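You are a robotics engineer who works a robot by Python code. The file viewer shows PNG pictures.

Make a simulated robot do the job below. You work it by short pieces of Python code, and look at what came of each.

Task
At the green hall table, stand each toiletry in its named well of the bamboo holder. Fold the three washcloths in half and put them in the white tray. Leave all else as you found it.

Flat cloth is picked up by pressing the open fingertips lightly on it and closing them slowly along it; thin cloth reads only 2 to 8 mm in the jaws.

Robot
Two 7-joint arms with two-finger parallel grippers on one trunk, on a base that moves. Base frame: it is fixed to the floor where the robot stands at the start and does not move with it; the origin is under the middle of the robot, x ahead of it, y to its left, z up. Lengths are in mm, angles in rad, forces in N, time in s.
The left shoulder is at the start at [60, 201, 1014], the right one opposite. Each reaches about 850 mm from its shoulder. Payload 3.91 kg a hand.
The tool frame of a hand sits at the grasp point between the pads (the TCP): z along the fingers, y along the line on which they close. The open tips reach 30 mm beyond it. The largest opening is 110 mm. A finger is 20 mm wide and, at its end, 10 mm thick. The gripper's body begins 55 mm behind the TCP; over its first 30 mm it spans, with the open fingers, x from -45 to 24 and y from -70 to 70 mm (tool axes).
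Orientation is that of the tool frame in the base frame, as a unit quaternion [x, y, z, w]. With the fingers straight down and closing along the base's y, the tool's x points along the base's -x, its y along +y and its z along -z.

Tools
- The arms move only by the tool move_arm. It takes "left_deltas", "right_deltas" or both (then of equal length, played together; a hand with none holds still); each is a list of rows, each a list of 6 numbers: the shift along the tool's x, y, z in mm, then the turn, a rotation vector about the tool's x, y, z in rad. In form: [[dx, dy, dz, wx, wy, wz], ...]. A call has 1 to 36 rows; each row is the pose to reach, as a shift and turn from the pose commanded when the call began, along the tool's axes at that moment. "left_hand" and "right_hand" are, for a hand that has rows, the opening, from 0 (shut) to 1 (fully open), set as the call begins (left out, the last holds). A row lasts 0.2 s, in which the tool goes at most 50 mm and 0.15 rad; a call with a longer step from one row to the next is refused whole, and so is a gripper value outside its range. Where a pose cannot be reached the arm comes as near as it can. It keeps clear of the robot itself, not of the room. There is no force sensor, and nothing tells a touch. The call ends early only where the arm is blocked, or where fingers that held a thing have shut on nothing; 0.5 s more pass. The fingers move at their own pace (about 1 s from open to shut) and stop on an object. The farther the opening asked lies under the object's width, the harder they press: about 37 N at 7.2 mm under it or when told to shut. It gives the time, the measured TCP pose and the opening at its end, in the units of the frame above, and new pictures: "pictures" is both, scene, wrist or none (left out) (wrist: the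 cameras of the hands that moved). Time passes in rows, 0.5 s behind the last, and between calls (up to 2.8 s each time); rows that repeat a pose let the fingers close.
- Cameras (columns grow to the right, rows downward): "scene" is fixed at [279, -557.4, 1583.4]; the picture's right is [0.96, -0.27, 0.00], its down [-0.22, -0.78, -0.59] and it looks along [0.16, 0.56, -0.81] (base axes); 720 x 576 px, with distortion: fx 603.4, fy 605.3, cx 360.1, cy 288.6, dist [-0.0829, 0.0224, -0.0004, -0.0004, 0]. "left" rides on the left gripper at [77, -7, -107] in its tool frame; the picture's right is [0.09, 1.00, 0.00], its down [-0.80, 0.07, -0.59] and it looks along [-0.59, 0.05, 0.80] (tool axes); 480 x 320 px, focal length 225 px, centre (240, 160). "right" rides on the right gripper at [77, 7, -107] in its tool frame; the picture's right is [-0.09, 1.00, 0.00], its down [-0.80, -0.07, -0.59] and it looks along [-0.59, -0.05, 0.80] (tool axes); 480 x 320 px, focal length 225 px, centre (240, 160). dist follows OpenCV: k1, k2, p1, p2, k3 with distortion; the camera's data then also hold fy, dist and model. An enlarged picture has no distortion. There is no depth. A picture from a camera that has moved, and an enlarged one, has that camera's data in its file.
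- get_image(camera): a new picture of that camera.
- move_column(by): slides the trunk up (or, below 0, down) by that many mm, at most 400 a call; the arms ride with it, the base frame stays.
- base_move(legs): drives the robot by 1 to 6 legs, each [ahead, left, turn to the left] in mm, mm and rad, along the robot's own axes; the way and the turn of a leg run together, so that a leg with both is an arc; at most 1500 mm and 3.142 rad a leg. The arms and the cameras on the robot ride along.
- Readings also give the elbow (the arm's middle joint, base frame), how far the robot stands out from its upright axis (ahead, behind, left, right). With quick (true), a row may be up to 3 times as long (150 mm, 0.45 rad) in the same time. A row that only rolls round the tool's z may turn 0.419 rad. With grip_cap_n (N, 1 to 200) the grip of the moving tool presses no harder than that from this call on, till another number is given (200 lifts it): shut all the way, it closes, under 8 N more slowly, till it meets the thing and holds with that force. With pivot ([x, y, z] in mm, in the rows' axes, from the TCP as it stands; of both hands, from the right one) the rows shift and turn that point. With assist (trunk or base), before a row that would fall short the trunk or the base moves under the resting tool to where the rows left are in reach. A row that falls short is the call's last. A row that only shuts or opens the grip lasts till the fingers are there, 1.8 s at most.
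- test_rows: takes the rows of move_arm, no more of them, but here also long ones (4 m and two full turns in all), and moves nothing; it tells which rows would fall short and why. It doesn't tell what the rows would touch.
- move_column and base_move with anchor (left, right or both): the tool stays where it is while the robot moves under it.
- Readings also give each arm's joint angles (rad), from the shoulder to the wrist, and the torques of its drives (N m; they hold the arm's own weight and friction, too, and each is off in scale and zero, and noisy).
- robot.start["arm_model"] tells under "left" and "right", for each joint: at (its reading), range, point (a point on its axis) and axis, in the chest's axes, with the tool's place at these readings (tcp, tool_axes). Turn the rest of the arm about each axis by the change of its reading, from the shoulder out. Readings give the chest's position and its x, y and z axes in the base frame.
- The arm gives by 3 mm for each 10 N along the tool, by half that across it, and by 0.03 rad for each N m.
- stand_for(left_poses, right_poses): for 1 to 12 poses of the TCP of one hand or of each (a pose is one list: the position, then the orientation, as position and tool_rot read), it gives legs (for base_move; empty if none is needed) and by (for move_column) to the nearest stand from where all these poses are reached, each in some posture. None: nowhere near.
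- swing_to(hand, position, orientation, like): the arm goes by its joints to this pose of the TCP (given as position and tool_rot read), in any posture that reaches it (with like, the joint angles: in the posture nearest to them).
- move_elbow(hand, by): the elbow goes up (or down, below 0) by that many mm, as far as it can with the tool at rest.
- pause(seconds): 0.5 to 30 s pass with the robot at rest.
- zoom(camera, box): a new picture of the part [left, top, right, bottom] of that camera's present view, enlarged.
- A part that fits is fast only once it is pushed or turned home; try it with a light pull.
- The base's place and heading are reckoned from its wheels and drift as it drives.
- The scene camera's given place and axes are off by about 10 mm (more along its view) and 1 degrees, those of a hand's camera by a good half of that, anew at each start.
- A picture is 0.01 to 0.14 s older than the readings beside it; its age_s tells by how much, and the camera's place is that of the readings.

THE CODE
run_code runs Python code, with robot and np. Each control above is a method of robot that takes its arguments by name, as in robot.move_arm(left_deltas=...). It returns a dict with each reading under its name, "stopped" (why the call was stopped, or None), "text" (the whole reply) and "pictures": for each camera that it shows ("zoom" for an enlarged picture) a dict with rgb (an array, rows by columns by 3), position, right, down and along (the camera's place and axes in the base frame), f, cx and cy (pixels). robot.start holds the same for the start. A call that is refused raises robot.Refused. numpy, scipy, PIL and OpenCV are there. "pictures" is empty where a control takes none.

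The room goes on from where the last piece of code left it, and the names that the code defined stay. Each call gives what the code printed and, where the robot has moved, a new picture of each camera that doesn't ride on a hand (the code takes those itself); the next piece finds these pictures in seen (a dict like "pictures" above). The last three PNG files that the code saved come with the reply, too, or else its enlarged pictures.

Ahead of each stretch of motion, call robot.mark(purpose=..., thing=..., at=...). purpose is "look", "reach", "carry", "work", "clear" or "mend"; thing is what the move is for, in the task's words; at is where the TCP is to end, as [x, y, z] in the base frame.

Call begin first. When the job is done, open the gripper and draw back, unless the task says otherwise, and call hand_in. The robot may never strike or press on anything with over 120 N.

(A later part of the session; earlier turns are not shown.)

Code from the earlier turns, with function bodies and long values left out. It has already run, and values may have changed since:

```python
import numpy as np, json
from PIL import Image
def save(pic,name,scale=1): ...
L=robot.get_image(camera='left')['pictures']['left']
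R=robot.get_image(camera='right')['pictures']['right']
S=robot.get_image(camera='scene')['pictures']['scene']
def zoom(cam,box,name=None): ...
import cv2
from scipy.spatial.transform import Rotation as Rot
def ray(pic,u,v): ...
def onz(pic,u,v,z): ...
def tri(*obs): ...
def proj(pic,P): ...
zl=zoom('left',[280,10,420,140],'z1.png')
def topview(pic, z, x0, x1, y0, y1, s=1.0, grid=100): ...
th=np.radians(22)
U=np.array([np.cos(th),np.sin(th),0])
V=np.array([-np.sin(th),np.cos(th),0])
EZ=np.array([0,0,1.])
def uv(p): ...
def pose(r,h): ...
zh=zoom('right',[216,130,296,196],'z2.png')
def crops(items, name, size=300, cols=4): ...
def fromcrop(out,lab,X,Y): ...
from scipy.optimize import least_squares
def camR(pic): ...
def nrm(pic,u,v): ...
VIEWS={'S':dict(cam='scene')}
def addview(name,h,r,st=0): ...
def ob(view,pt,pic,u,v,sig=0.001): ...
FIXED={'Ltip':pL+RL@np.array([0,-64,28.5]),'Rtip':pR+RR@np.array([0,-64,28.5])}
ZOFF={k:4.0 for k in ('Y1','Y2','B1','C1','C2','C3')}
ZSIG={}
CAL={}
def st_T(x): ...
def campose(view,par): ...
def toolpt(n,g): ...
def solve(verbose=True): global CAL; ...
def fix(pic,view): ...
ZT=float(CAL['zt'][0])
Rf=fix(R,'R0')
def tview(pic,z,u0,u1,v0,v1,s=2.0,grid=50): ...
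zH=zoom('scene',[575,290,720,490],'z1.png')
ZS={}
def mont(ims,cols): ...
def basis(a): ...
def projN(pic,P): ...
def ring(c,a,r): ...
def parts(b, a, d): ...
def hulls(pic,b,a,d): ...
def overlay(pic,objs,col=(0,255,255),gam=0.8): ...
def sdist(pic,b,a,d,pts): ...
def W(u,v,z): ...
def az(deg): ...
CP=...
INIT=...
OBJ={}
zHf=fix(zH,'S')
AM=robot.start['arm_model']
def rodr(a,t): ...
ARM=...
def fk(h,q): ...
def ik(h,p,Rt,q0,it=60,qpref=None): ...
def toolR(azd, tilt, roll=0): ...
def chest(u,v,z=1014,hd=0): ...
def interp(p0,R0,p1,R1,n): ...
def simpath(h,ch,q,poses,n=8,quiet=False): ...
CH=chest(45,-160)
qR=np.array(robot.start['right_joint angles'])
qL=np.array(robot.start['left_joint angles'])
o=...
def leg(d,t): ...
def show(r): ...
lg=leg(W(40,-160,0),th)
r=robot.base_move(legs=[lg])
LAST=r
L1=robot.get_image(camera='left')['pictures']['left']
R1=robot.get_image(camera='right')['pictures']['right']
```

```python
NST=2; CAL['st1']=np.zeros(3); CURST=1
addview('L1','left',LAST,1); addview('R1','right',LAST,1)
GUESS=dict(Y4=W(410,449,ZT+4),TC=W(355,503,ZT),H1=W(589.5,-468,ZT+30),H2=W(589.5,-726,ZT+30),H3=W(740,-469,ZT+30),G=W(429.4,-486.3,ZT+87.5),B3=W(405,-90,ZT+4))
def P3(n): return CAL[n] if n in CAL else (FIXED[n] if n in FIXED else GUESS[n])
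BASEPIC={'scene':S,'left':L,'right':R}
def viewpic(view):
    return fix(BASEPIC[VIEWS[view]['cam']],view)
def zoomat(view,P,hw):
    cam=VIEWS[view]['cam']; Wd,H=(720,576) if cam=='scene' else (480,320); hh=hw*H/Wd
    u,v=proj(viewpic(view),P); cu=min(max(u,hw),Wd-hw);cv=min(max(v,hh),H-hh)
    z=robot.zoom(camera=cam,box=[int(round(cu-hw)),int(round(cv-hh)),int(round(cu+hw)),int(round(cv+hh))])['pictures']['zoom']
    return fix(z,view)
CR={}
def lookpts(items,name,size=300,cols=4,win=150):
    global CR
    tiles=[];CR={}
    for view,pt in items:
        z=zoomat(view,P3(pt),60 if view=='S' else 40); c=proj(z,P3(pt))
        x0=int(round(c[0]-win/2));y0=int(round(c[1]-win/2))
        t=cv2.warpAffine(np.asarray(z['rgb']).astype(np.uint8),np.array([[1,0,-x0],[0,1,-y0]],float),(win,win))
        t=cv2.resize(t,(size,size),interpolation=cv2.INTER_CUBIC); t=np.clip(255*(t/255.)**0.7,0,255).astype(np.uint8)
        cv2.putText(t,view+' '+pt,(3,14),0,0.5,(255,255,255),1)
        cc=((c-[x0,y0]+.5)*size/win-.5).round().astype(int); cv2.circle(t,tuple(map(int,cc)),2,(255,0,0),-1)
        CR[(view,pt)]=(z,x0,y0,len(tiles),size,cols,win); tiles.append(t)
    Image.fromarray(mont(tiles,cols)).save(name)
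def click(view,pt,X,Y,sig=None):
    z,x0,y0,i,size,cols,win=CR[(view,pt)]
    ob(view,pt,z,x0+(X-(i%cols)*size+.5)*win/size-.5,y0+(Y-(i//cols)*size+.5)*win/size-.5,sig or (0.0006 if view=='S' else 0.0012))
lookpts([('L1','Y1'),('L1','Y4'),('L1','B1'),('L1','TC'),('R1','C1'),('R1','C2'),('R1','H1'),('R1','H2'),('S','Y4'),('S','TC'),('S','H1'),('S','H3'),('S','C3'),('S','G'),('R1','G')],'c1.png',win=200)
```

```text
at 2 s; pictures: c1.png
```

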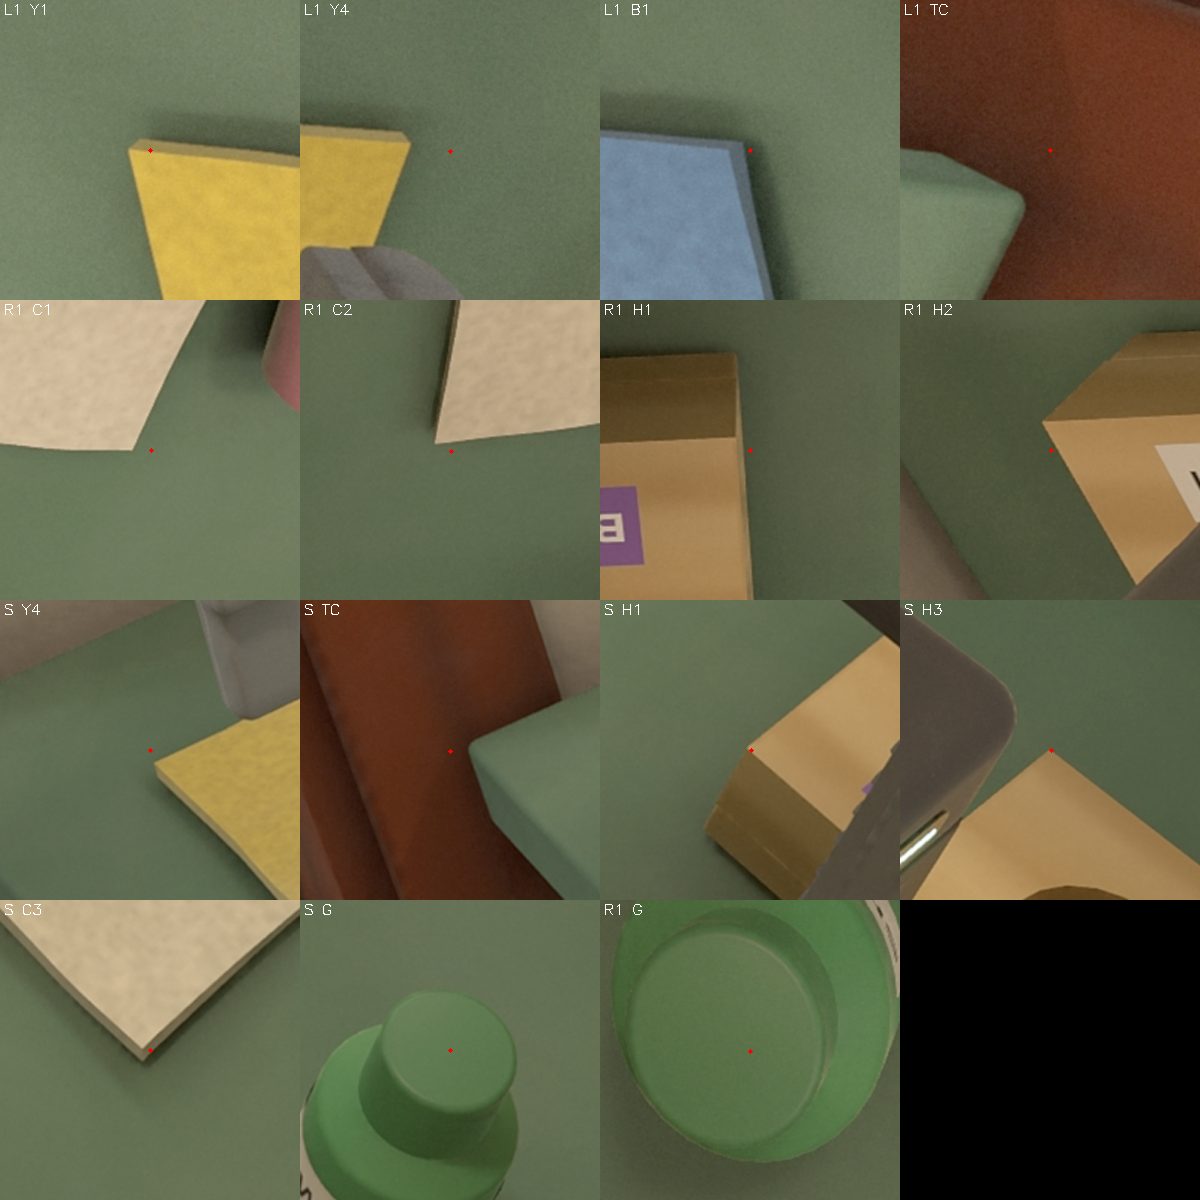

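```python
for a in [('L1','Y1',129,150),('L1','Y4',411,144),('L1','B1',730,150),('R1','C1',133,450),('R1','C2',435,443),('R1','H1',736,437),('R1','H2',1042,422),('S','Y4',155,762),('S','H1',748,749),('S','H3',1051,750),('S','C3',144,1049),('S','G',449,1052),('R1','G',725,1038)]: click(*a)
click('L1','TC',1024,200,0.002); click('S','TC',468,745,0.001)
ZOFF.update(Y4=4,TC=-0.5,H1=30,H2=30,H3=30); ZSIG.update(H1=3,H2=3,H3=3)
ob('S','H1b',zH,285,201,0.0008); ob('R1','H1b',*(lambda z,x0,y0,i,size,cols,win:(z,x0+(737-600+.5)*win/size-.5,y0+(353-300+.5)*win/size-.5))(*CR[('R1','H1')]),0.0012); ZOFF['H1b']=0; ZSIG['H1b']=0.4
solve()
for k in list(ZOFF)+['G']: print(k,uv(CAL[k]))
```

```text
scene [-4.6 -7.1 14.1] [-0.25, -1.0, 0.82] sd [2.9 2.3 3.9] [0.21, 0.16, 0.14]
left [-9.4  2.1  3.9] [-0.05, 0.42, 0.11] sd [0.7 0.2 1.1] [0.28, 0.1, 0.05]
right [-2.6  4.2 -2.8] [0.05, 0.48, -0.57] sd [0.8 0.3 1.1] [0.26, 0.1, 0.05]
g [ 23.7 -63.5  45.2  24.8   9.5  55.3  29.8] zt [752.6] [1.3] cost 12.3
st 1 [-0.6  1.9] 0.14
outliers []
Y1 [402.9 199.8 756.2]
Y2 [653.6 191.9 756.9]
B1 [405.8 152.9 756.9]
C1 [ 655.5 -150.4  756.4]
C2 [ 649.  -399.4  756.6]
C3 [ 398.8 -389.9  756.9]
Y4 [408.3 445.8 756.6]
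TC [360.5 506.2 751.9]
H1 [ 587.1 -466.6  782.7]
H2 [ 584.8 -720.7  782.6]
H3 [ 737.1 -467.6  782.6]
H1b [ 587.9 -466.9  752.5]
G [ 429.2 -485.9  838.1]
at 2 s; pictures: none, as the robot has not moved
```

```python
ZT=float(CAL['zt'][0])
def r2w(p,Rm):
    A,b=st_T(CAL['st%d'%CURST]); return A@p+b,A@Rm
def w2r(p,Rm):
    A,b=st_T(CAL['st%d'%CURST]); return A.T@(p-b),A.T@Rm
def cur(h): return r2w(*pose(LAST,h))
CMD={h:pose(LAST,h) for h in('left','right')}
def dense(p0,R0,wps,vmax,wmax,blend):
    P=[p0];Q=[Rot.from_matrix(R0).as_quat()]; pa,Ra=p0,R0; ds=0.05
    for w in wps:
        p1,R1=w[0],w[1]; k=w[2] if len(w)>2 else 1.0
        ang=np.linalg.norm(Rot.from_matrix(Ra.T@R1).as_rotvec())
        n=max(1,int(np.ceil(max(np.linalg.norm(p1-pa)/vmax,ang/wmax)/k/ds)))
        for p,Rm in interp(pa,Ra,p1,R1,n):
            q=Rot.from_matrix(Rm).as_quat(); Q.append(q if q@Q[-1]>0 else -q); P.append(p)
        pa,Ra=p1,R1
    X=np.hstack([np.array(P),np.array(Q)]); m=int(blend/ds)
    if m>1:
        X=np.vstack([np.repeat(X[:1],m-1,0),X,np.repeat(X[-1:],m-1,0)]); X=np.stack([np.convolve(X[:,j],np.ones(m)/m,'valid') for j in range(7)],1)
    return X,(len(X)-1)*ds
def plan(paths,vmax=42,wmax=0.125,blend=1.5,n=None):
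    D={}
    for h,wps in paths.items():
        wr=[tuple(w2r(w[0],w[1]))+tuple(w[2:]) for w in wps]; D[h]=dense(*CMD[h],wr,vmax,wmax,blend)
    n=n or max(1,int(np.ceil(max(T for X,T in D.values())-1e-6))); rows={};ends={};poses={}
    for h,(X,T) in D.items():
        p0,R0=CMD[h]; rows[h]=[];poses[h]=[]
        for t in np.linspace(0,len(X)-1,n+1)[1:]:
            i=min(int(t),len(X)-2); x=X[i]+(t-i)*(X[i+1]-X[i]); Rm=Rot.from_quat(x[3:]).as_matrix()
            rows[h].append([float(a) for a in np.r_[R0.T@(x[:3]-p0),Rot.from_matrix(R0.T@Rm).as_rotvec()]]); poses[h].append((x[:3],Rm))
        ends[h]=poses[h][-1]
    return rows,ends,poses
def test(paths,**kw):
    rows,ends,_=plan(paths,**kw); r=robot.test_rows(**{h+'_deltas':rows[h] for h in rows}); print(len(next(iter(rows.values()))),'rows:',r['text'][:700]); return r
def go(paths,grip=None,cap=None,quiet=False,**kw):
    global LAST
    rows,ends,_=plan(paths,**kw); args={h+'_deltas':rows[h] for h in rows}
    for h,g in (grip or {}).items(): args[h+'_hand']=float(min(1,g/110))
    if cap: args['grip_cap_n']=cap
    r=robot.move_arm(**args); LAST=r
    for h in rows:
        p,Rm=pose(r,h); e=np.linalg.norm(p-ends[h][0]); ea=np.linalg.norm(Rot.from_matrix(Rm.T@ends[h][1]).as_rotvec())
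        if r['stopped']: CMD[h]=(p,Rm)
        else: CMD[h]=ends[h]
        pw,Rw=cur(h)
        print(h,len(rows[h]),'rows; at',uv(pw),'err',uv(p-ends[h][0]),'ang %.3f'%ea,'grip',r[h+'_grip_width'],'q',np.round(r[h+'_joint angles'],2).tolist(),'elb',uv(np.array(r[h+'_elbow'])),'chestz',r['chest position'][2])
    if r['stopped']: print('STOPPED',r['stopped']); print(r['text'][:500])
    return r
def grip(g,cap=None,n=1):
    global LAST
    args={}
    for h,w in g.items(): args[h+'_deltas']=[[0.]*6]*n; args[h+'_hand']=float(min(1,w/110))
    if cap: args['grip_cap_n']=cap
    r=robot.move_arm(**args); LAST=r
    for h in g: print(h,'grip',r[h+'_grip_width'],'at',uv(cur(h)[0]),'stopped',r['stopped'])
    return r
def mark(purpose,thing,p): robot.mark(purpose=purpose,thing=thing,at=[float(x) for x in w2r(p,np.eye(3))[0]])
NV=[1]
def snap(h,name=None,objs=None):
    NV[0]+=1; vw=h[0].upper()+str(NV[0]); r=robot.get_image(camera=h); addview(vw,h,LAST,CURST)
    pic=fix(r['pictures'][h],vw)
    if name:
        big=dict(pic); big['rgb']=cv2.resize(np.asarray(pic['rgb']).astype(np.uint8),None,fx=2,fy=2,interpolation=cv2.INTER_CUBIC); big['f']=pic['f']*2;big['cx']=pic['cx']*2+.5;big['cy']=pic['cy']*2+.5
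        Image.fromarray(overlay(big,objs or [])).save(name)
    return vw,pic
BOT=dict(r=16.0,h=86.5,rc=10.6,hb=67.5)
g0=CAL['G'].copy(); g0[2]=ZT; OBJ['green']=(g0,EZ,BOT)
Rg=toolR(0,35); pg=g0+51*EZ-12*Rg[:,2]
wp=[(pg-75*Rg[:,2]+10*EZ,Rg),(pg,Rg,0.6)]
t=test({'right':wp})
mark('reach','shower gel',pg)
go({'right':wp},grip={'right':64})
vw,pic=snap('right','r.png',[OBJ['green']])
```

```text
10 rows: every row is in reach
right 10 rows; at [ 422.7 -487.6  812.7] err [ 0.5 -1.8 -0.7] ang 0.003 grip 64.0 q [0.58, 0.42, -0.02, 2.4, -0.24, -0.38, -0.43] elb [ 221.2 -539.1 1278. ] chestz 1013.8
at 4 s; pictures: scene, r.png
```

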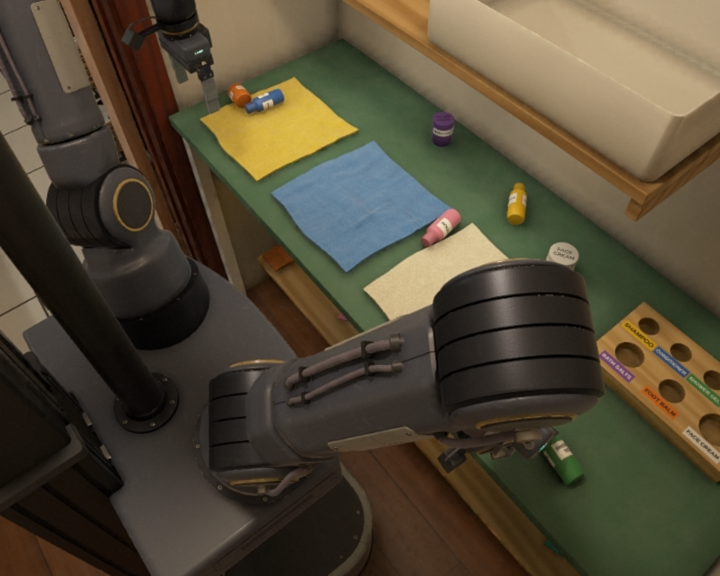

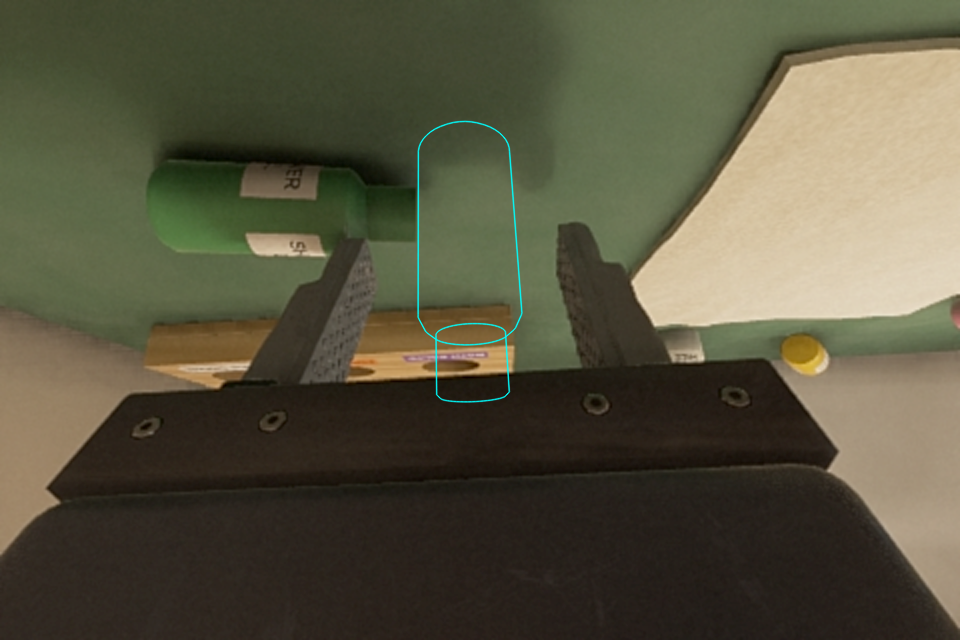

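```python
print(LAST['text'])
keep=dict(CMD)
CMD['right']=(np.array([614.7,-255.2,965.8]),Rot.from_quat([-0.195,0.981,0,-0.001]).as_matrix())
rows,ends,poses=plan({'right':wp})
CMD=keep
for rw,(p,Rm) in zip(rows['right'],poses['right']):
    pw,Rw=r2w(p,Rm); print(np.round(rw,2).tolist(),'tcp',uv(pw),'tip-',uv(pw+Rw@[0,-32,30]),'cap in tool',Rw.T@(CAL['G']-pw))
z1=zoom('scene',[440,400,620,544],'z1.png')
z2=zoom('right',[60,50,240,170],'z2.png')
```

```text
time_s: 4.3
left_position: [229.7, 421.1, 943.9]
left_tool_rot: [-0.195, 0.981, -0.001, -0.001]
left_grip_width: 110.0
left_joint angles: [0.581, 0.145, -0.059, 1.812, -0.323, 0.998, -0.489]
left_joint torques: [-2.06, -9.64, 1.8, -4.57, -0.09, 0.02, 0.06]
left_elbow: [62.0, 219.0, 1319.0]
right_position: [574.5, -297.1, 812.7]
right_tool_rot: [-0.182, 0.936, 0.057, 0.296]
right_grip_width: 64.0
right_joint angles: [0.576, 0.421, -0.016, 2.395, -0.243, -0.379, -0.433]
right_joint torques: [-5.43, -11.48, 2.15, -0.37, -0.19, -0.43, -0.04]
right_elbow: [407.0, -417.0, 1278.0]
right joints allow a turn about the tool's z of: [5.76, -4.363]
trunk travel left (down, up): [-458.0, 132.0]
robot x, y, heading: [97.6, -135.9, 0.394]
stands out: [400.0, 290.0, 530.0, 450.0]
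chest position: [100.8, -134.4, 1013.8]
chest axes: [[0.9239, 0.3825, -0.0012], [-0.3825, 0.9239, -0.0001], [0.0011, 0.0006, 1.0]]
[6.5, -1.42, 5.47, 0.0, -0.04, 0.0] tcp [ 469.2 -465.2  960.3] tip- [ 470.7 -497.2  930.4] cap in tool [ 45.  -20.3 120.6]
[23.87, -5.22, 20.08, 0.0, -0.15, 0.0] tcp [ 451.8 -469.2  945.8] tip- [ 456.5 -501.2  916.1] cap in tool [ 38.6 -16.4 103.1]
[42.87, -9.38, 36.07, 0.0, -0.27, 0.0] tcp [ 432.8 -473.6  929.8] tip- [ 441.  -505.5  900.9] cap in tool [ 28.1 -12.2  87.4]
[61.87, -13.54, 52.06, 0.0, -0.39, 0.01] tcp [ 413.8 -477.9  913.9] tip- [ 425.4 -509.9  886.1] cap in tool [14.7 -7.9 75.9]
[80.87, -17.7, 68.04, 0.0, -0.51, 0.01] tcp [ 394.8 -482.3  897.9] tip- [ 409.6 -514.3  871.8] cap in tool [-0.6 -3.6 69. ]
[90.65, -20.69, 85.42, 0.0, -0.6, 0.01] tcp [ 385.1 -485.4  880.5] tip- [ 401.9 -517.4  855.7] cap in tool [-12.6  -0.5  59.9]
[81.65, -21.28, 105.65, 0.0, -0.61, 0.01] tcp [ 394.  -485.9  860.3] tip- [ 411.2 -517.9  835.7] cap in tool [-16.   -0.   38.3]
[69.09, -21.43, 126.42, 0.0, -0.61, 0.01] tcp [ 406.5 -485.9  839.5] tip- [ 423.8 -517.9  814.9] cap in tool [-17.7  -0.   14.1]
[57.6, -21.56, 145.41, 0.0, -0.61, 0.01] tcp [ 418.  -485.9  820.5] tip- [ 435.2 -517.9  795.9] cap in tool [-19.2  -0.   -8. ]
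[53.31, -21.61, 152.51, 0.0, -0.61, 0.01] tcp [ 422.3 -485.9  813.4] tip- [ 439.5 -517.9  788.8] cap in tool [-19.8  -0.  -16.3]
at 4 s; pictures: z1.png, z2.png
```

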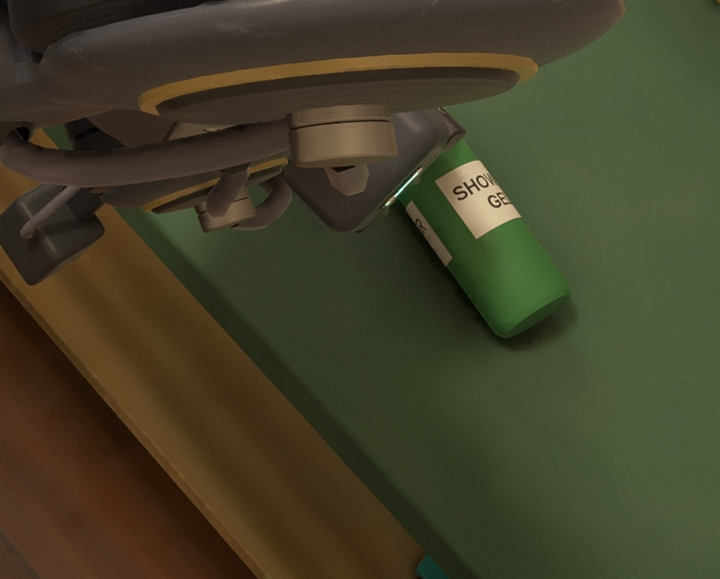

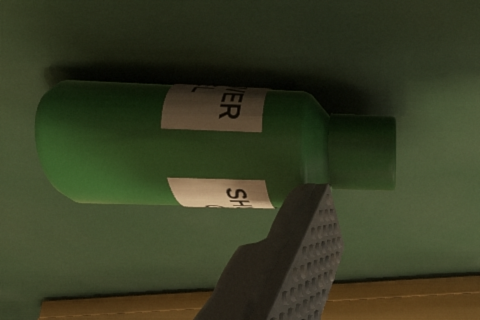

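```python
def jacfd(f,st):
    return lambda x:np.array([(f(x+e)-f(x-e))/(2*e.sum()) for e in np.diag(st)]).T
def fitlying(obs,b,a,d,dz=0,freez=False):
    x0=[b@U,b@V,np.degrees(np.arctan2(a@V,a@U)),dz,0]
    def mk(x): return W(x[0],x[1],ZT+x[3]+d['r']),az(x[2])*np.cos(x[4])+EZ*np.sin(x[4]),d
    def f(x): return np.r_[np.concatenate([sdist(pic,*mk(x),pts) for pic,pts in obs]),(x[3]-dz)*(1 if freez else 10),x[4]*(30 if freez else 500)]
    s=least_squares(f,x0,jac=jacfd(f,[.05,.05,.05,.05,.001])); print('fit',s.x.round(2).tolist(),'rms',np.sqrt(np.mean(s.fun**2)).round(1)); return mk(s.x)
ptsR=[(70,81),(160,84),(270,88),(305,92),(360,115),(395,130),(395,175),(360,189),(230,207),(150,206),(85,203),(36,135),(45,170)]
ptsS=[(570,292),(540,323),(506,338),(455,272),(405,207),(520,214),(480,160),(550,262)]
OBJ['green']=fitlying([(fix(z2,vw),ptsR),(fix(z1,'S'),ptsS)],W(420,-590,0),az(90),BOT)
Image.fromarray(mont([overlay(fix(z2,vw),[OBJ['green']]),overlay(fix(z1,'S'),[OBJ['green']])],2)).save('m1.png')
# wells in the rectified start enlargement
ZH=float(CAL['H1'][2])
Image.fromarray(tview(fix(zH,'S'),ZH,575,750,-730,-455,5.0,25)).save('m2.png')
```

```text
fit [428.61, -589.84, 78.73, -0.49, -0.01] rms 2.5
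at 4 s; pictures: m1.png, m2.png
```

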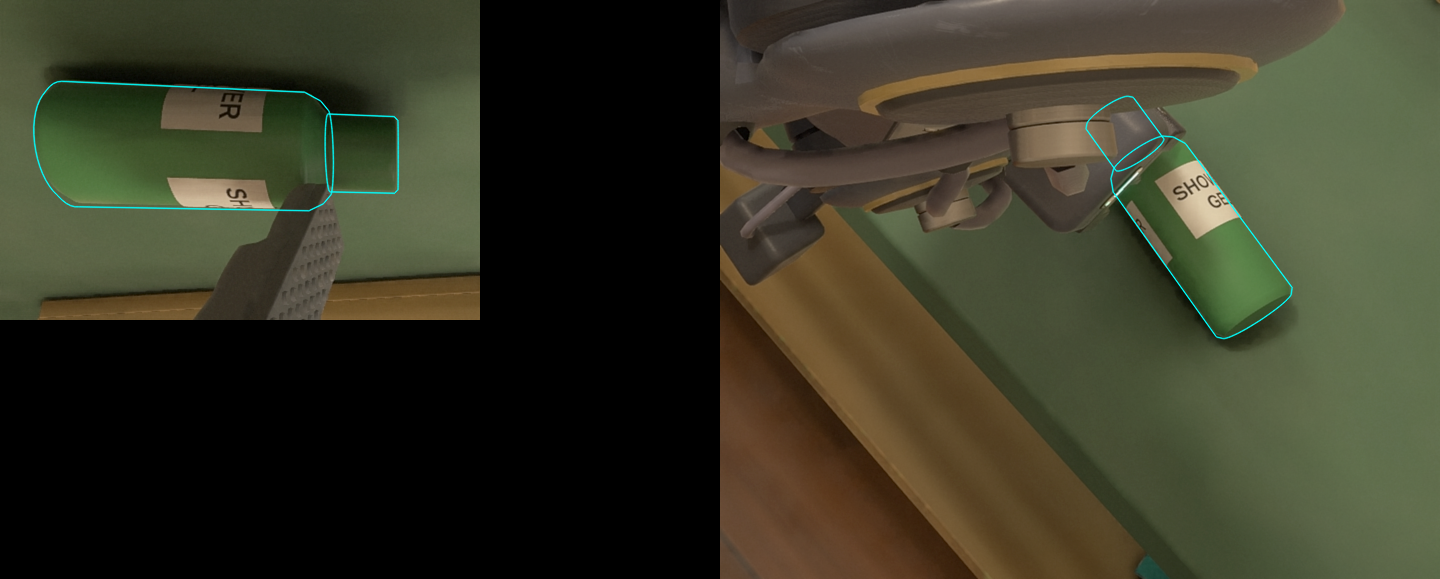

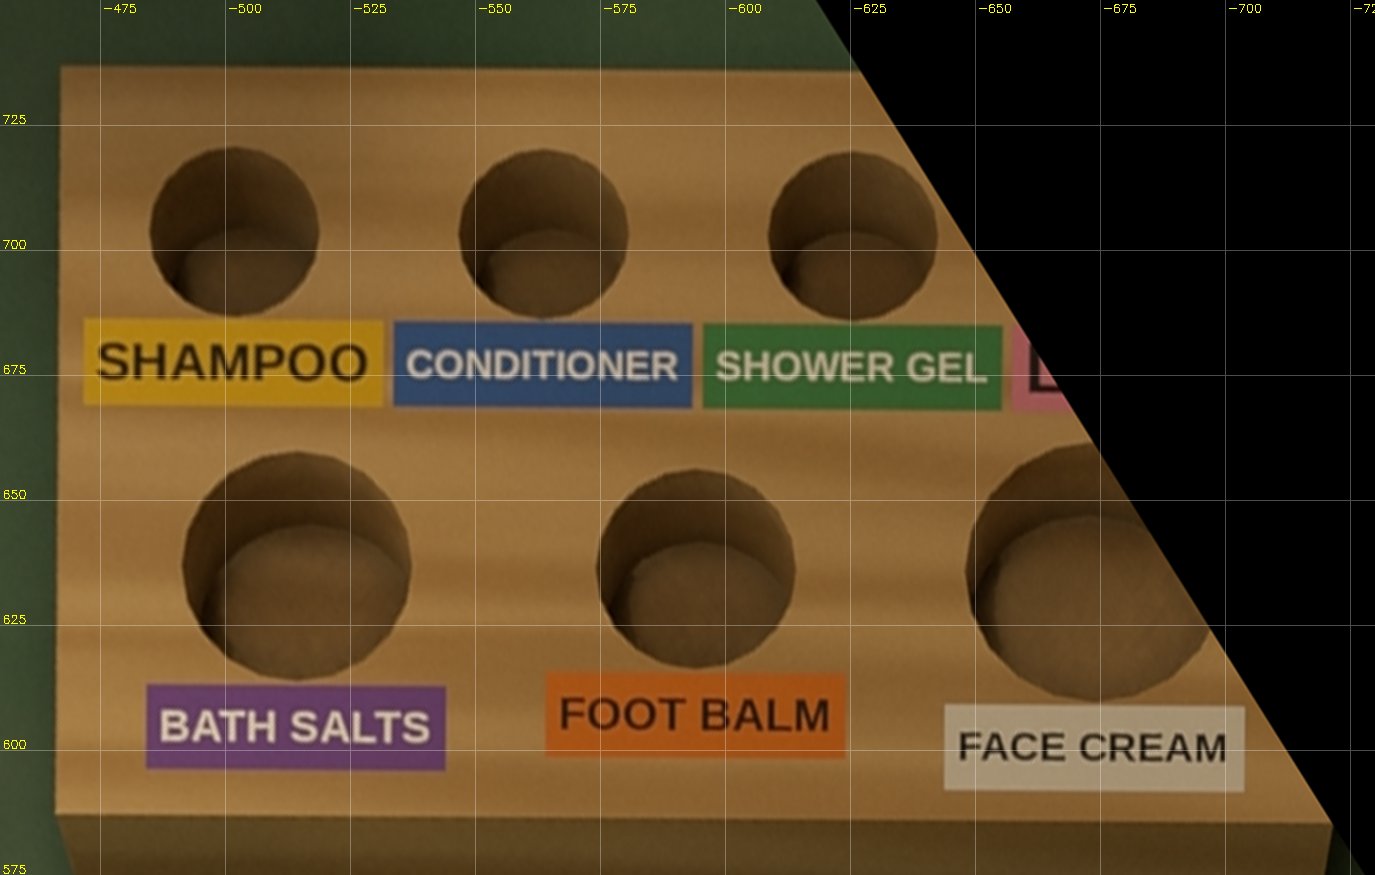

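```python
WELL=dict(yellow=(703.7,-501.9),blue=(703.2,-563.8),green=(702.8,-625.6),pink=(702.3,-687.5),purple=(636.8,-514.4),orange=(636.2,-594.2),cream=(635.6,-674.0))
def curchest(): return r2w(np.array(LAST['chest position']),np.array(LAST['chest axes']).T)
def curq(h): return np.array(LAST[h+'_joint angles'])
def slerp(R0,R1,t): return R0@Rot.from_rotvec(t*Rot.from_matrix(R0.T@R1).as_rotvec()).as_matrix()
def angle(R0,R1): return np.degrees(np.linalg.norm(Rot.from_matrix(R0.T@R1).as_rotvec()))
b,a,d=OBJ['green']; azg=np.degrees(np.arctan2(-a@V,-a@U))
p0,R0=cur('right')
for roll in (0,180):
    Rp=toolR(azg,45,roll); pp=b+46*a-21.8*Rp[:,2]; Rq=toolR(0,45,180-roll); pq=W(*WELL['green'],763+46)-21.8*Rq[:,2]
    print('roll',roll,'angles',angle(R0,Rp),angle(Rp,Rq))
    wps=[(p0+40*EZ,R0),(pp-70*Rp[:,2],Rp),(pp,Rp),(pp+80*EZ,Rp),(pq+50*EZ,Rq),(pq,Rq)]
    simpath('right',curchest(),curq('right'),wps,n=12)
    test({'right':wps},vmax=100,wmax=0.3)
```

```text
roll 0 angles 101.74336694248805 113.72171592106311
right tcp [ 422.7 -487.6  852.7] err 0 q [0.34, 0.27, -0.22, 2.4, -0.44, -0.24, -0.17] margin 0.25 elb [ 189.6 -500.1 1310.2] wr [ 304.9 -487.8 1020.5]
right tcp [ 450.3 -481.1  832.7] err 0 q [-0.25, 0.81, -0.3, 1.91, 2.07, -1.08, -0.47] margin 0.74 elb [ 341.1 -382.6 1254.4] wr [ 478.4 -338.9  977.7]
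right tcp [ 440.6 -529.6  783.2] err 0 q [0.03, 0.87, -0.16, 1.91, 1.82, -1.06, -0.35] margin 0.74 elb [ 362.9 -440.9 1216.8] wr [ 468.7 -387.5  928.1]
right tcp [ 440.6 -529.6  863.2] err 0 q [-0.01, 0.64, -0.11, 1.95, 1.92, -1.18, -0.53] margin 0.70 elb [ 308.5 -450.3 1268.3] wr [ 468.7 -387.5 1008.1]
right tcp [ 687.4 -625.6  874.4] err 0 q [0.96, 0.88, 0.78, 1.33, 2.08, -0.38, 0.08] margin 0.78 elb [ 256.3 -634.1 1143.6] wr [ 542.4 -625.5 1019.4]
right tcp [ 687.4 -625.6  824.4] err 0 q [1.01, 1.01, 0.83, 1.32, 1.83, -0.35, 0.21] margin 1.03 elb [ 260.5 -648.2 1101.2] wr [ 542.4 -625.5  969.4]
17 rows: every row is in reach
roll 180 angles 107.31303732420555 113.72171592106314
right tcp [ 422.7 -487.6  852.7] err 0 q [0.34, 0.27, -0.22, 2.4, -0.44, -0.24, -0.17] margin 0.25 elb [ 189.6 -500.1 1310.2] wr [ 304.9 -487.8 1020.5]
right tcp [ 450.3 -481.1  832.7] err 0 q [-0.21, 0.8, -0.26, 1.91, -1.09, 1.11, -0.46] margin 0.74 elb [ 341.6 -391.6 1253. ] wr [ 478.6 -338.9  977.7]
right tcp [ 440.6 -529.6  783.2] err 0 q [-0.04, 0.88, -0.24, 1.91, -1.28, 1.01, -0.37] margin 0.74 elb [ 365. -424. 1220.] wr [ 469.  -387.4  928.2]
right tcp [ 440.6 -529.6  863.2] err 0 q [-0.06, 0.65, -0.18, 1.95, -1.2, 1.15, -0.54] margin 0.70 elb [ 309.4 -439.2 1271.2] wr [ 469.  -387.4 1008.2]
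right tcp [ 687.4 -625.6  874.4] err 0 q [0.73, 0.77, 0.35, 1.33, -0.25, 0.24, -0.5] margin 1.29 elb [ 282.3 -590.1 1188. ] wr [ 542.4 -625.5 1019.5]
right tcp [ 687.4 -625.6  824.4] err 0 q [0.78, 0.88, 0.4, 1.32, -0.44, 0.16, -0.39] margin 1.18 elb [ 291.3 -606.  1153.6] wr [ 542.4 -625.5  969.4]
17 rows: every row is in reach
at 4 s; pictures: scene
```

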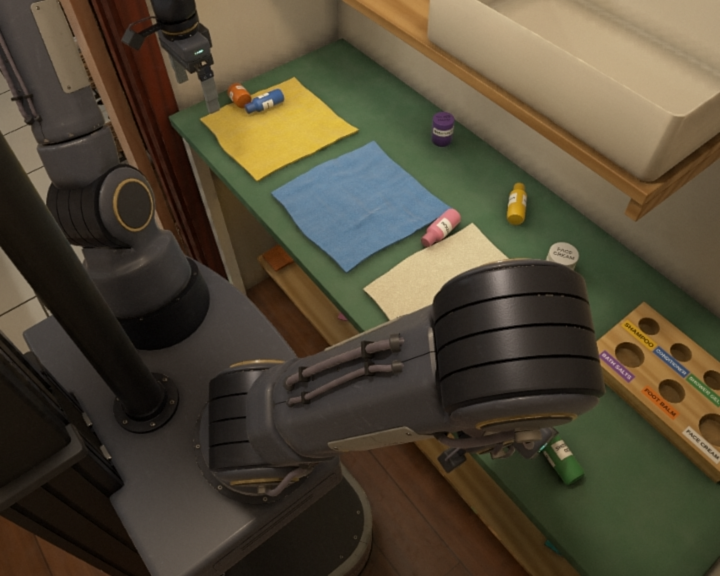

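```python
Rp=toolR(azg,45,180); pp=b+46*a-21.8*Rp[:,2]
mark('mend','shower gel',pp)
go({'right':[(p0+35*EZ-10*U,R0,0.7),(pp-55*Rp[:,2]+5*EZ,Rp)]},grip={'right':72})
vw,pic=snap('right','r.png',[OBJ['green']])
zg=zoomat(vw,b+43*a,90); Image.fromarray(overlay(zg,[OBJ['green']])).resize((960,640),Image.LANCZOS).save('z1.png')
```

```text
right 18 rows; at [ 448.6 -492.2  826.9] err [ 0.4 -0.7 -0.2] ang 0.001 grip 72.0 q [-0.68, 1.09, -0.96, 1.92, -0.48, 0.69, -0.93] elb [ 334.9 -238.9 1227. ] chestz 1014.2
at 9 s; pictures: scene, r.png, z1.png
```

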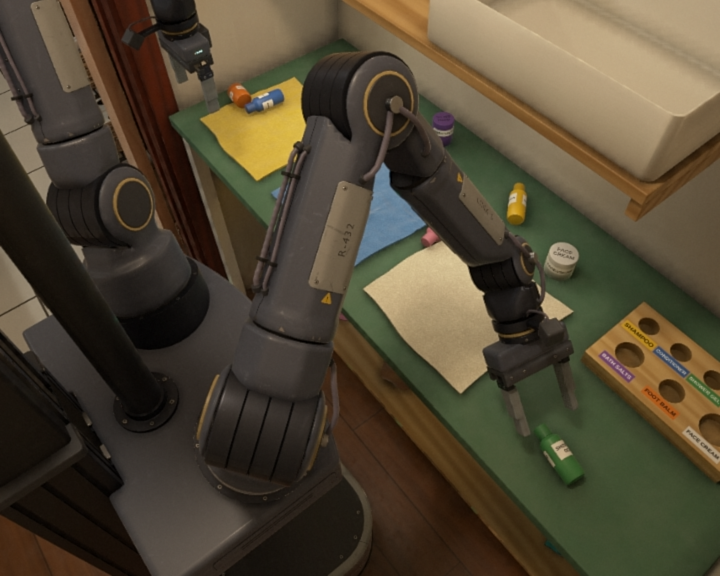

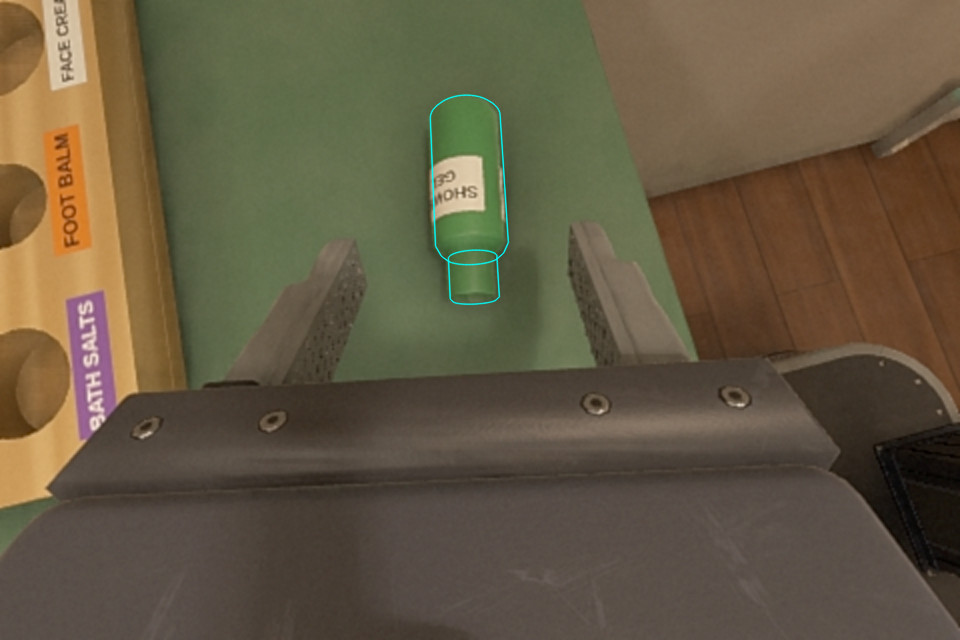

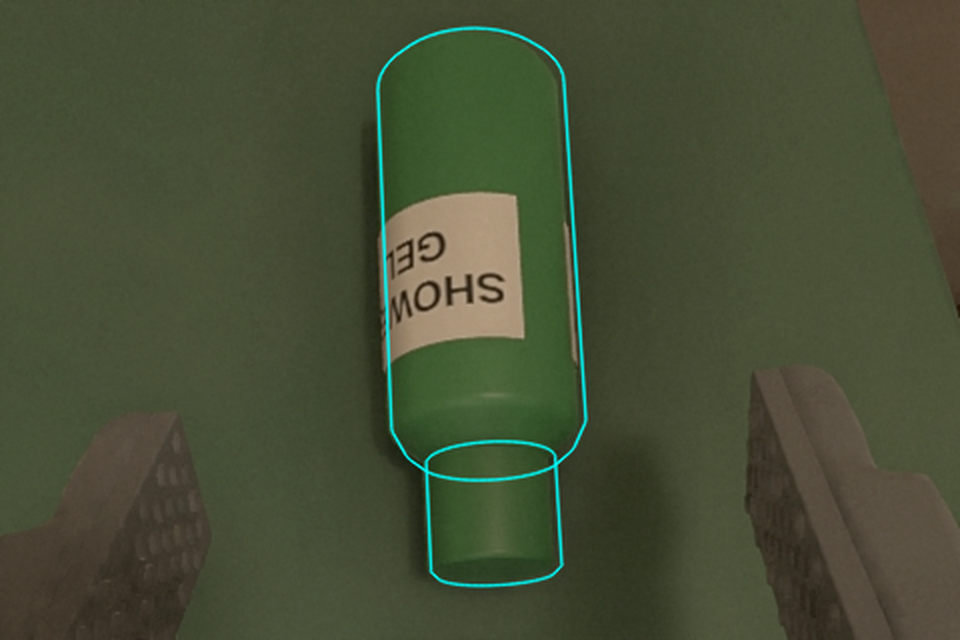

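```python
go({'right':[(pp,Rp)]},vmax=18)
grip({'right':0},cap=14)
vw,pic=snap('right','r.png',[OBJ['green']])
```

```text
right 5 rows; at [ 440.3 -531.   782.8] err [-0.4 -1.4 -0.4] ang 0.001 grip 72.0 q [-0.55, 1.19, -0.96, 1.92, -0.51, 0.52, -0.89] elb [ 370.3 -249.9 1189. ] chestz 1014.2
right grip 30.4 at [ 440.3 -530.9  783.3] stopped None
at 14 s; pictures: scene, r.png
```

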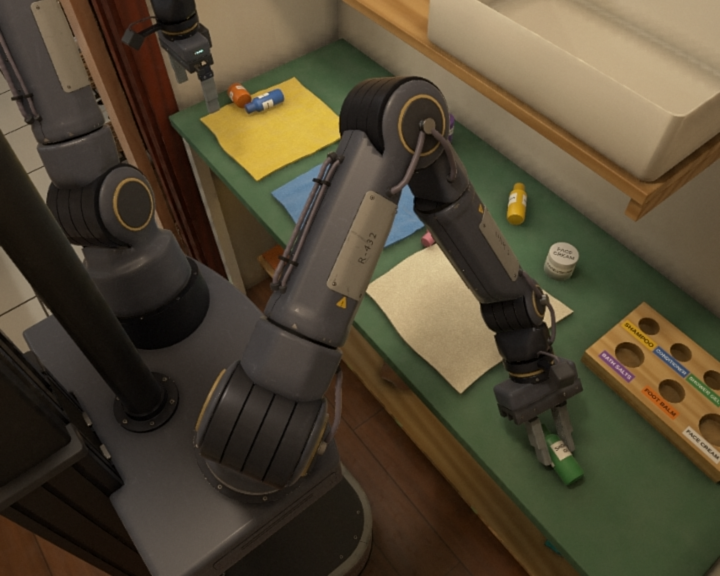

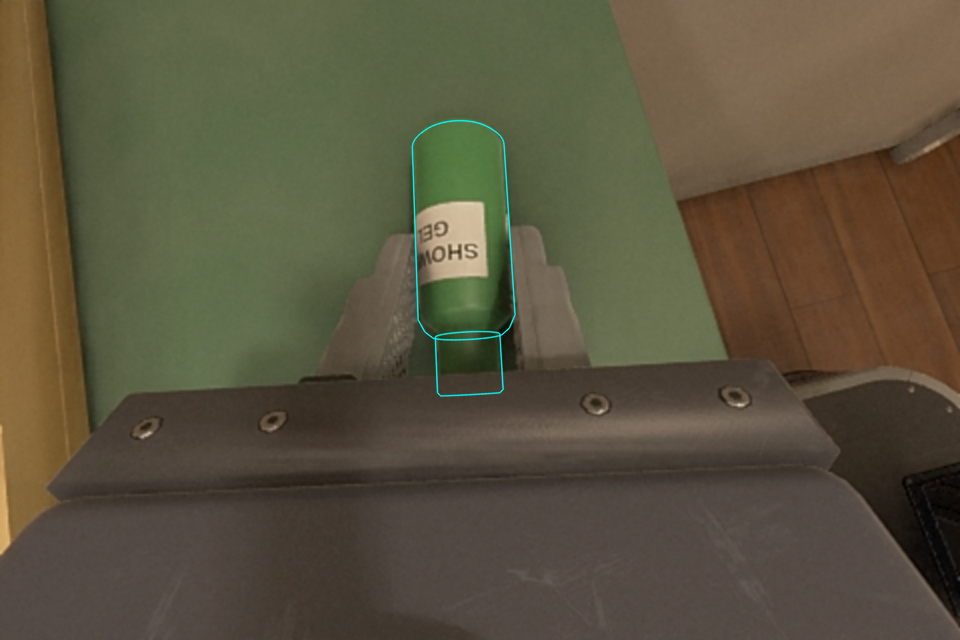

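```python
HELD={}
def attach(h,k):
    p,Rm=cur(h); b,a,d=OBJ[k]; bt=Rm.T@(b-p); at=Rm.T@a; bt[1]=0; at[1]=0; at/=np.linalg.norm(at); HELD[h]=(bt,at,d); print('in hand',bt,at.round(3).tolist())
def held(h):
    p,Rm=cur(h); bt,at,d=HELD[h]; return p+Rm@bt,Rm@at,d
def poseFor(h,bw,azd=0):
    # tool pose that stands the held thing upright with its bottom at bw, camera below
    bt,at,d=HELD[h]; tilt=np.degrees(np.arccos(-at[2])); Rm=toolR(azd,tilt,0 if at[0]<0 else 180)
    assert (Rm@at)[2]>0.999,(Rm@at)
    return bw-Rm@bt,Rm
attach('right','green')
p0,R0=cur('right')
ph,Rq=poseFor('right',W(*WELL['green'],ZH+18))
wp=[(p0+45*EZ,R0,0.7),(W(520,-600,868),slerp(R0,Rq,0.7)),(ph+W(-25,0,8),Rq),(ph,Rq,0.5)]
test({'right':wp})
mark('carry','shower gel',ph-38*EZ)
go({'right':wp})
def wellring(k,r): return ring(W(*WELL[k],ZH),EZ,r)
WR=dict(yellow=17,blue=17,green=17,pink=17,purple=23,orange=20,cream=26)
def drawwells(im,pic,s=1):
    for k in WELL:
        P=wellring(k,WR[k])
        if ((P-pic['position'])@pic['along']).min()>10: 
            for q in projN(pic,P)[::2]: 
                if np.abs(q).max()<5000: cv2.circle(im,tuple(int(x) for x in np.round(((q+.5)*s-.5)*16)),16,(255,0,0),-1,cv2.LINE_AA,4)
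    return im
def bigpic(pic,s=2):
    big=dict(pic); big['rgb']=cv2.resize(np.asarray(pic['rgb']).astype(np.uint8),None,fx=s,fy=s,interpolation=cv2.INTER_CUBIC); big['f']=pic['f']*s;big['cx']=(pic['cx']+.5)*s-.5;big['cy']=(pic['cy']+.5)*s-.5
    return big
def showall(pic,objs,name,s=2):
    big=bigpic(pic,s); Image.fromarray(drawwells(overlay(big,objs),big)).save(name); return big
vw,pic=snap('right'); showall(pic,[held('right')],'r.png')
zb1=showall(zoomat(vw,held('right')[0],55),[held('right')],'z1.png')
zs1=showall(zoomat('S',held('right')[0],70),[held('right')],'z2.png',1.5)
```

```text
in hand [31.7  0.  53.3] [-0.711, 0.0, -0.703]
21 rows: every row is in reach
right 21 rows; at [ 687.2 -626.5  861.4] err [ 0.1 -0.9  0.7] ang 0.005 grip 30.4 q [0.56, 0.76, 0.04, 1.34, 0.6, 0.24, -1.2] elb [ 303.7 -561.6 1201. ] chestz 1013.5
at 19 s; pictures: scene, r.png, z1.png, z2.png
```

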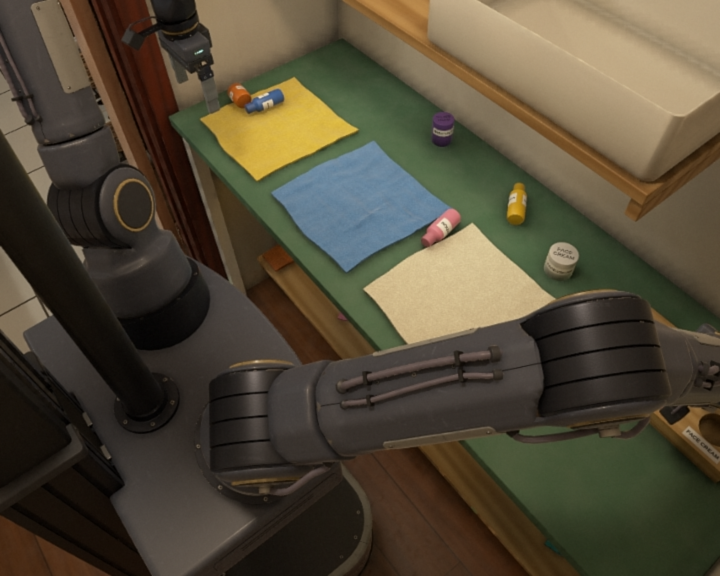

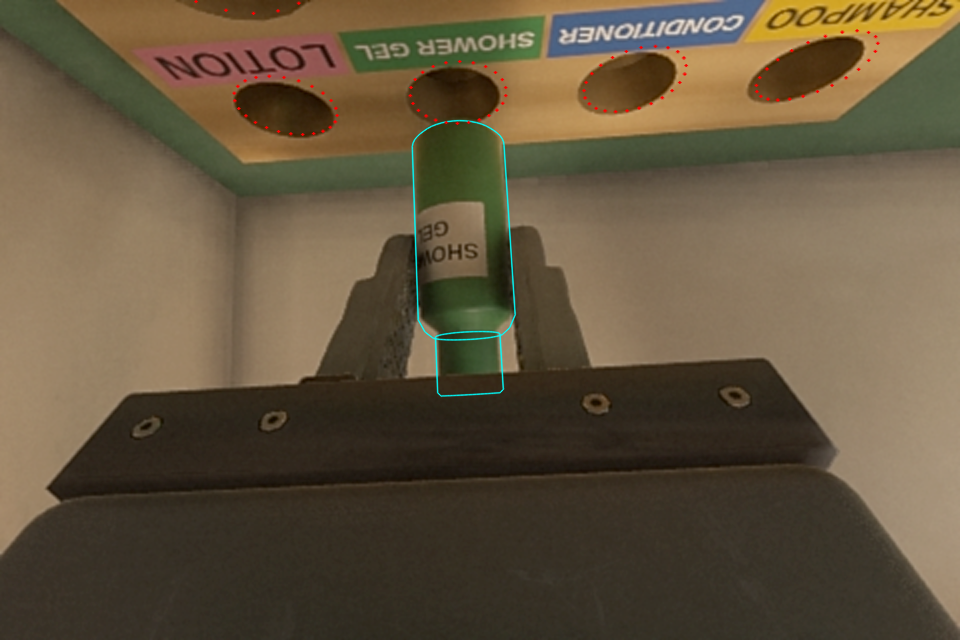

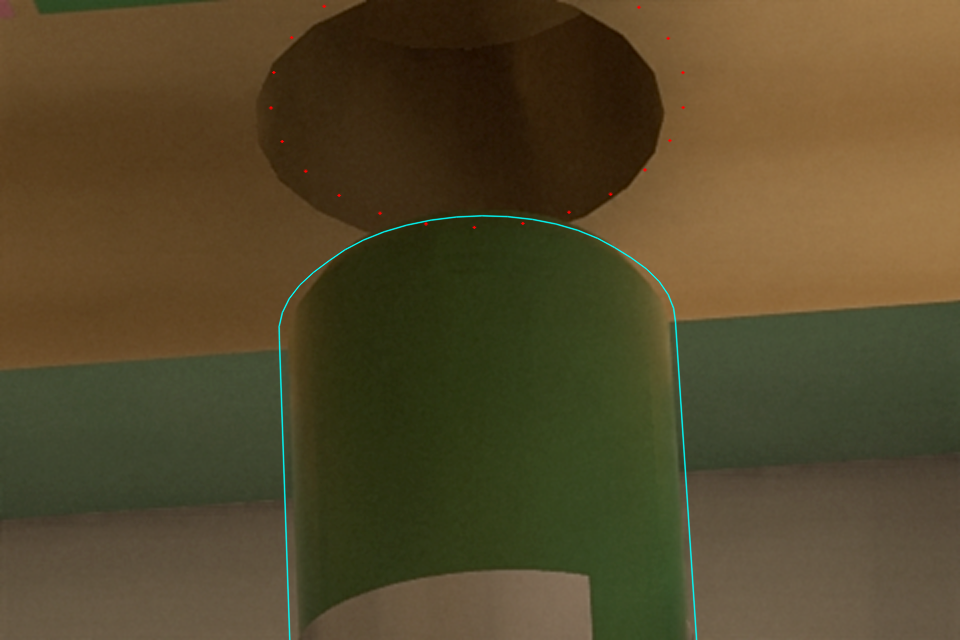

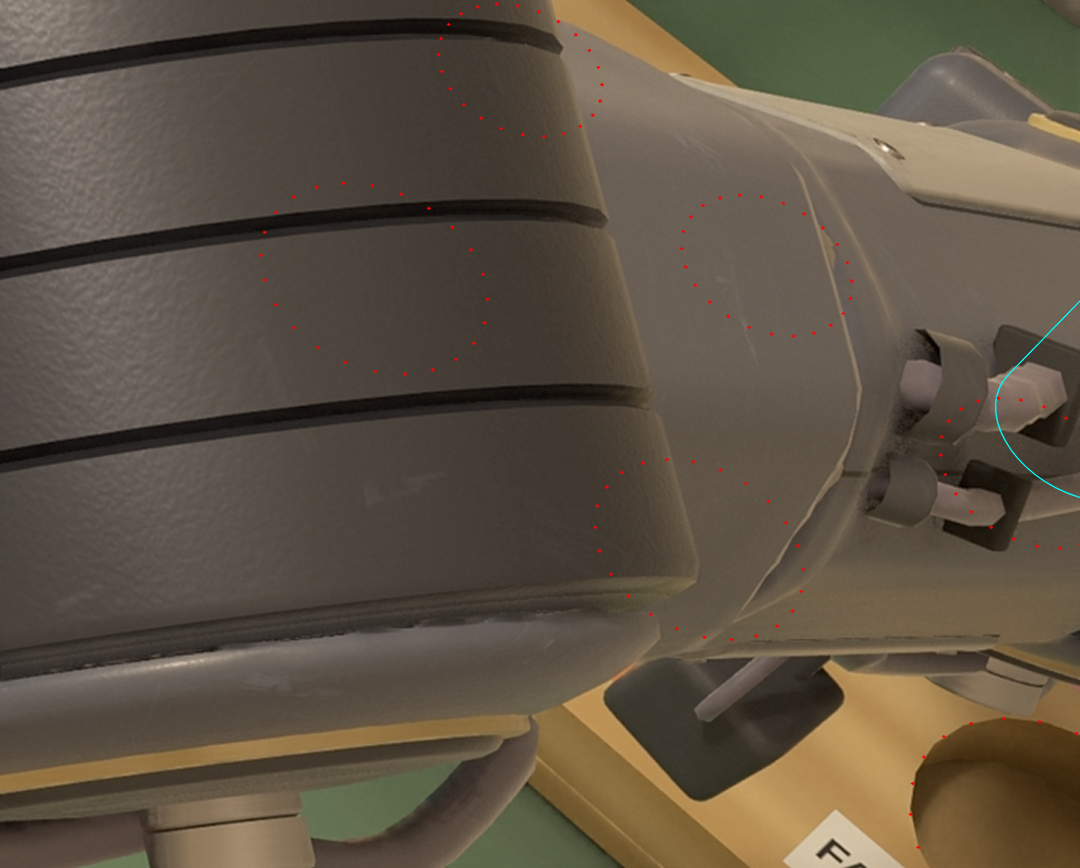

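```python
REFPIC=fix(zH,'S'); REFZ=ZH
LAB={}
for nm,cs in dict(sh=[(84,319),(384,322),(383,408),(84,405)],co=[(394,321),(693,324),(693,409),(394,406)],sg=[(703,323),(1002,326),(1002,411),(703,408)],
                  bs=[(147,684),(446,686),(446,771),(147,768)],fb=[(546,671),(846,674),(846,759),(546,756)],fc=[(945,704),(1245,707),(1245,792),(945,789)]).items():
    cs=np.array(cs,float)
    for j,t in enumerate((0.1,0.5,0.9)):
        c=(cs[0]+cs[3])/2*(1-t)+(cs[1]+cs[2])/2*t; LAB['%s%d'%(nm,j)]=(750-c[1]/5,-455-c[0]/5)
for n,(u,v) in LAB.items():
    GUESS[n]=W(u,v,REFZ); ob('S',n,zH,*proj(REFPIC,GUESS[n]),sig=0.0002); ZOFF[n]=30; ZSIG[n]=3
# wells as offsets in the same reference picture
WELLPX={k:proj(REFPIC,W(*WELL[k],REFZ)) for k in WELL}
def patch(pic,c,hw,s=5):
    g=np.arange(-hw*s,hw*s+1)/s; P=c-g[:,None,None]*U-g[None,:,None]*V
    q=projN(pic,P).astype(np.float32); Hh,Ww=np.asarray(pic['rgb']).shape[:2]
    ok=(q[...,0]>=0)&(q[...,0]<=Ww-1)&(q[...,1]>=0)&(q[...,1]<=Hh-1)&((P-pic['position'])@pic['along']>0)
    return cv2.remap(np.asarray(pic['rgb']).astype(np.float32),q[...,0],q[...,1],cv2.INTER_LINEAR),ok
def matchlab(view,pics=None,names=None,thr=0.8,sig=0.0008):
    out=[]
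    for n in names or LAB:
        P=P3(n); u,v=proj(viewpic(view),P)
        if not(0<u<480 and 0<v<185) or (P-viewpic(view)['position'])@viewpic(view)['along']<20: continue
        z=fix(pics,view) if pics is not None else zoomat(view,P,55)
        ref,_=patch(REFPIC,GUESS[n],9.6); im,ok=patch(z,P,15.6)
        if ok[25:-25,25:-25].mean()<0.98: continue
        bl=max(1.0,5*np.linalg.norm(P-z['position'])/z['f']*0.7)
        ref=cv2.GaussianBlur(ref,(0,0),bl); im=cv2.GaussianBlur(im,(0,0),1.8)
        cc=cv2.matchTemplate(im,ref,cv2.TM_CCOEFF_NORMED); i,j=np.unravel_index(cc.argmax(),cc.shape)
        if cc.max()<thr or min(i,j)==0 or max(i,j)==cc.shape[0]-1: continue
        di=i+(cc[i-1,j]-cc[i+1,j])/(2*(cc[i-1,j]-2*cc[i,j]+cc[i+1,j]))-30; dj=j+(cc[i,j-1]-cc[i,j+1])/(2*(cc[i,j-1]-2*cc[i,j]+cc[i,j+1]))-30
        Q=P-di/5*U-dj/5*V; ob(view,n,z,*proj(z,Q),sig=sig); out.append((n,round(-di/5,1),round(-dj/5,1),round(float(cc.max()),2)))
    print(view,[(a,float(b),float(c),d) for a,b,c,d in out]); return out
VG=vw
matchlab(vw); matchlab('R1',pics=R1,thr=0.75,sig=0.0015)
GUESS['H4']=CAL['H3']+CAL['H2']-CAL['H1']; GUESS['TB']=W(836,-772,ZT)
lookpts([(vw,'H3'),(vw,'H4'),(vw,'TB')],'c1.png',win=240)
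```

```text
R5 [('sg0', 2.5, -1.9, 0.9), ('sg1', 2.6, -1.9, 0.98), ('sg2', 2.6, -2.0, 0.98)]
R1 [('bs0', -1.4, -1.0, 0.91), ('bs1', -1.6, -1.1, 0.92), ('bs2', -1.2, -1.1, 0.89), ('fb0', -1.7, -0.7, 0.92), ('fb1', -1.9, -0.6, 0.87)]
at 19 s; pictures: c1.png
```

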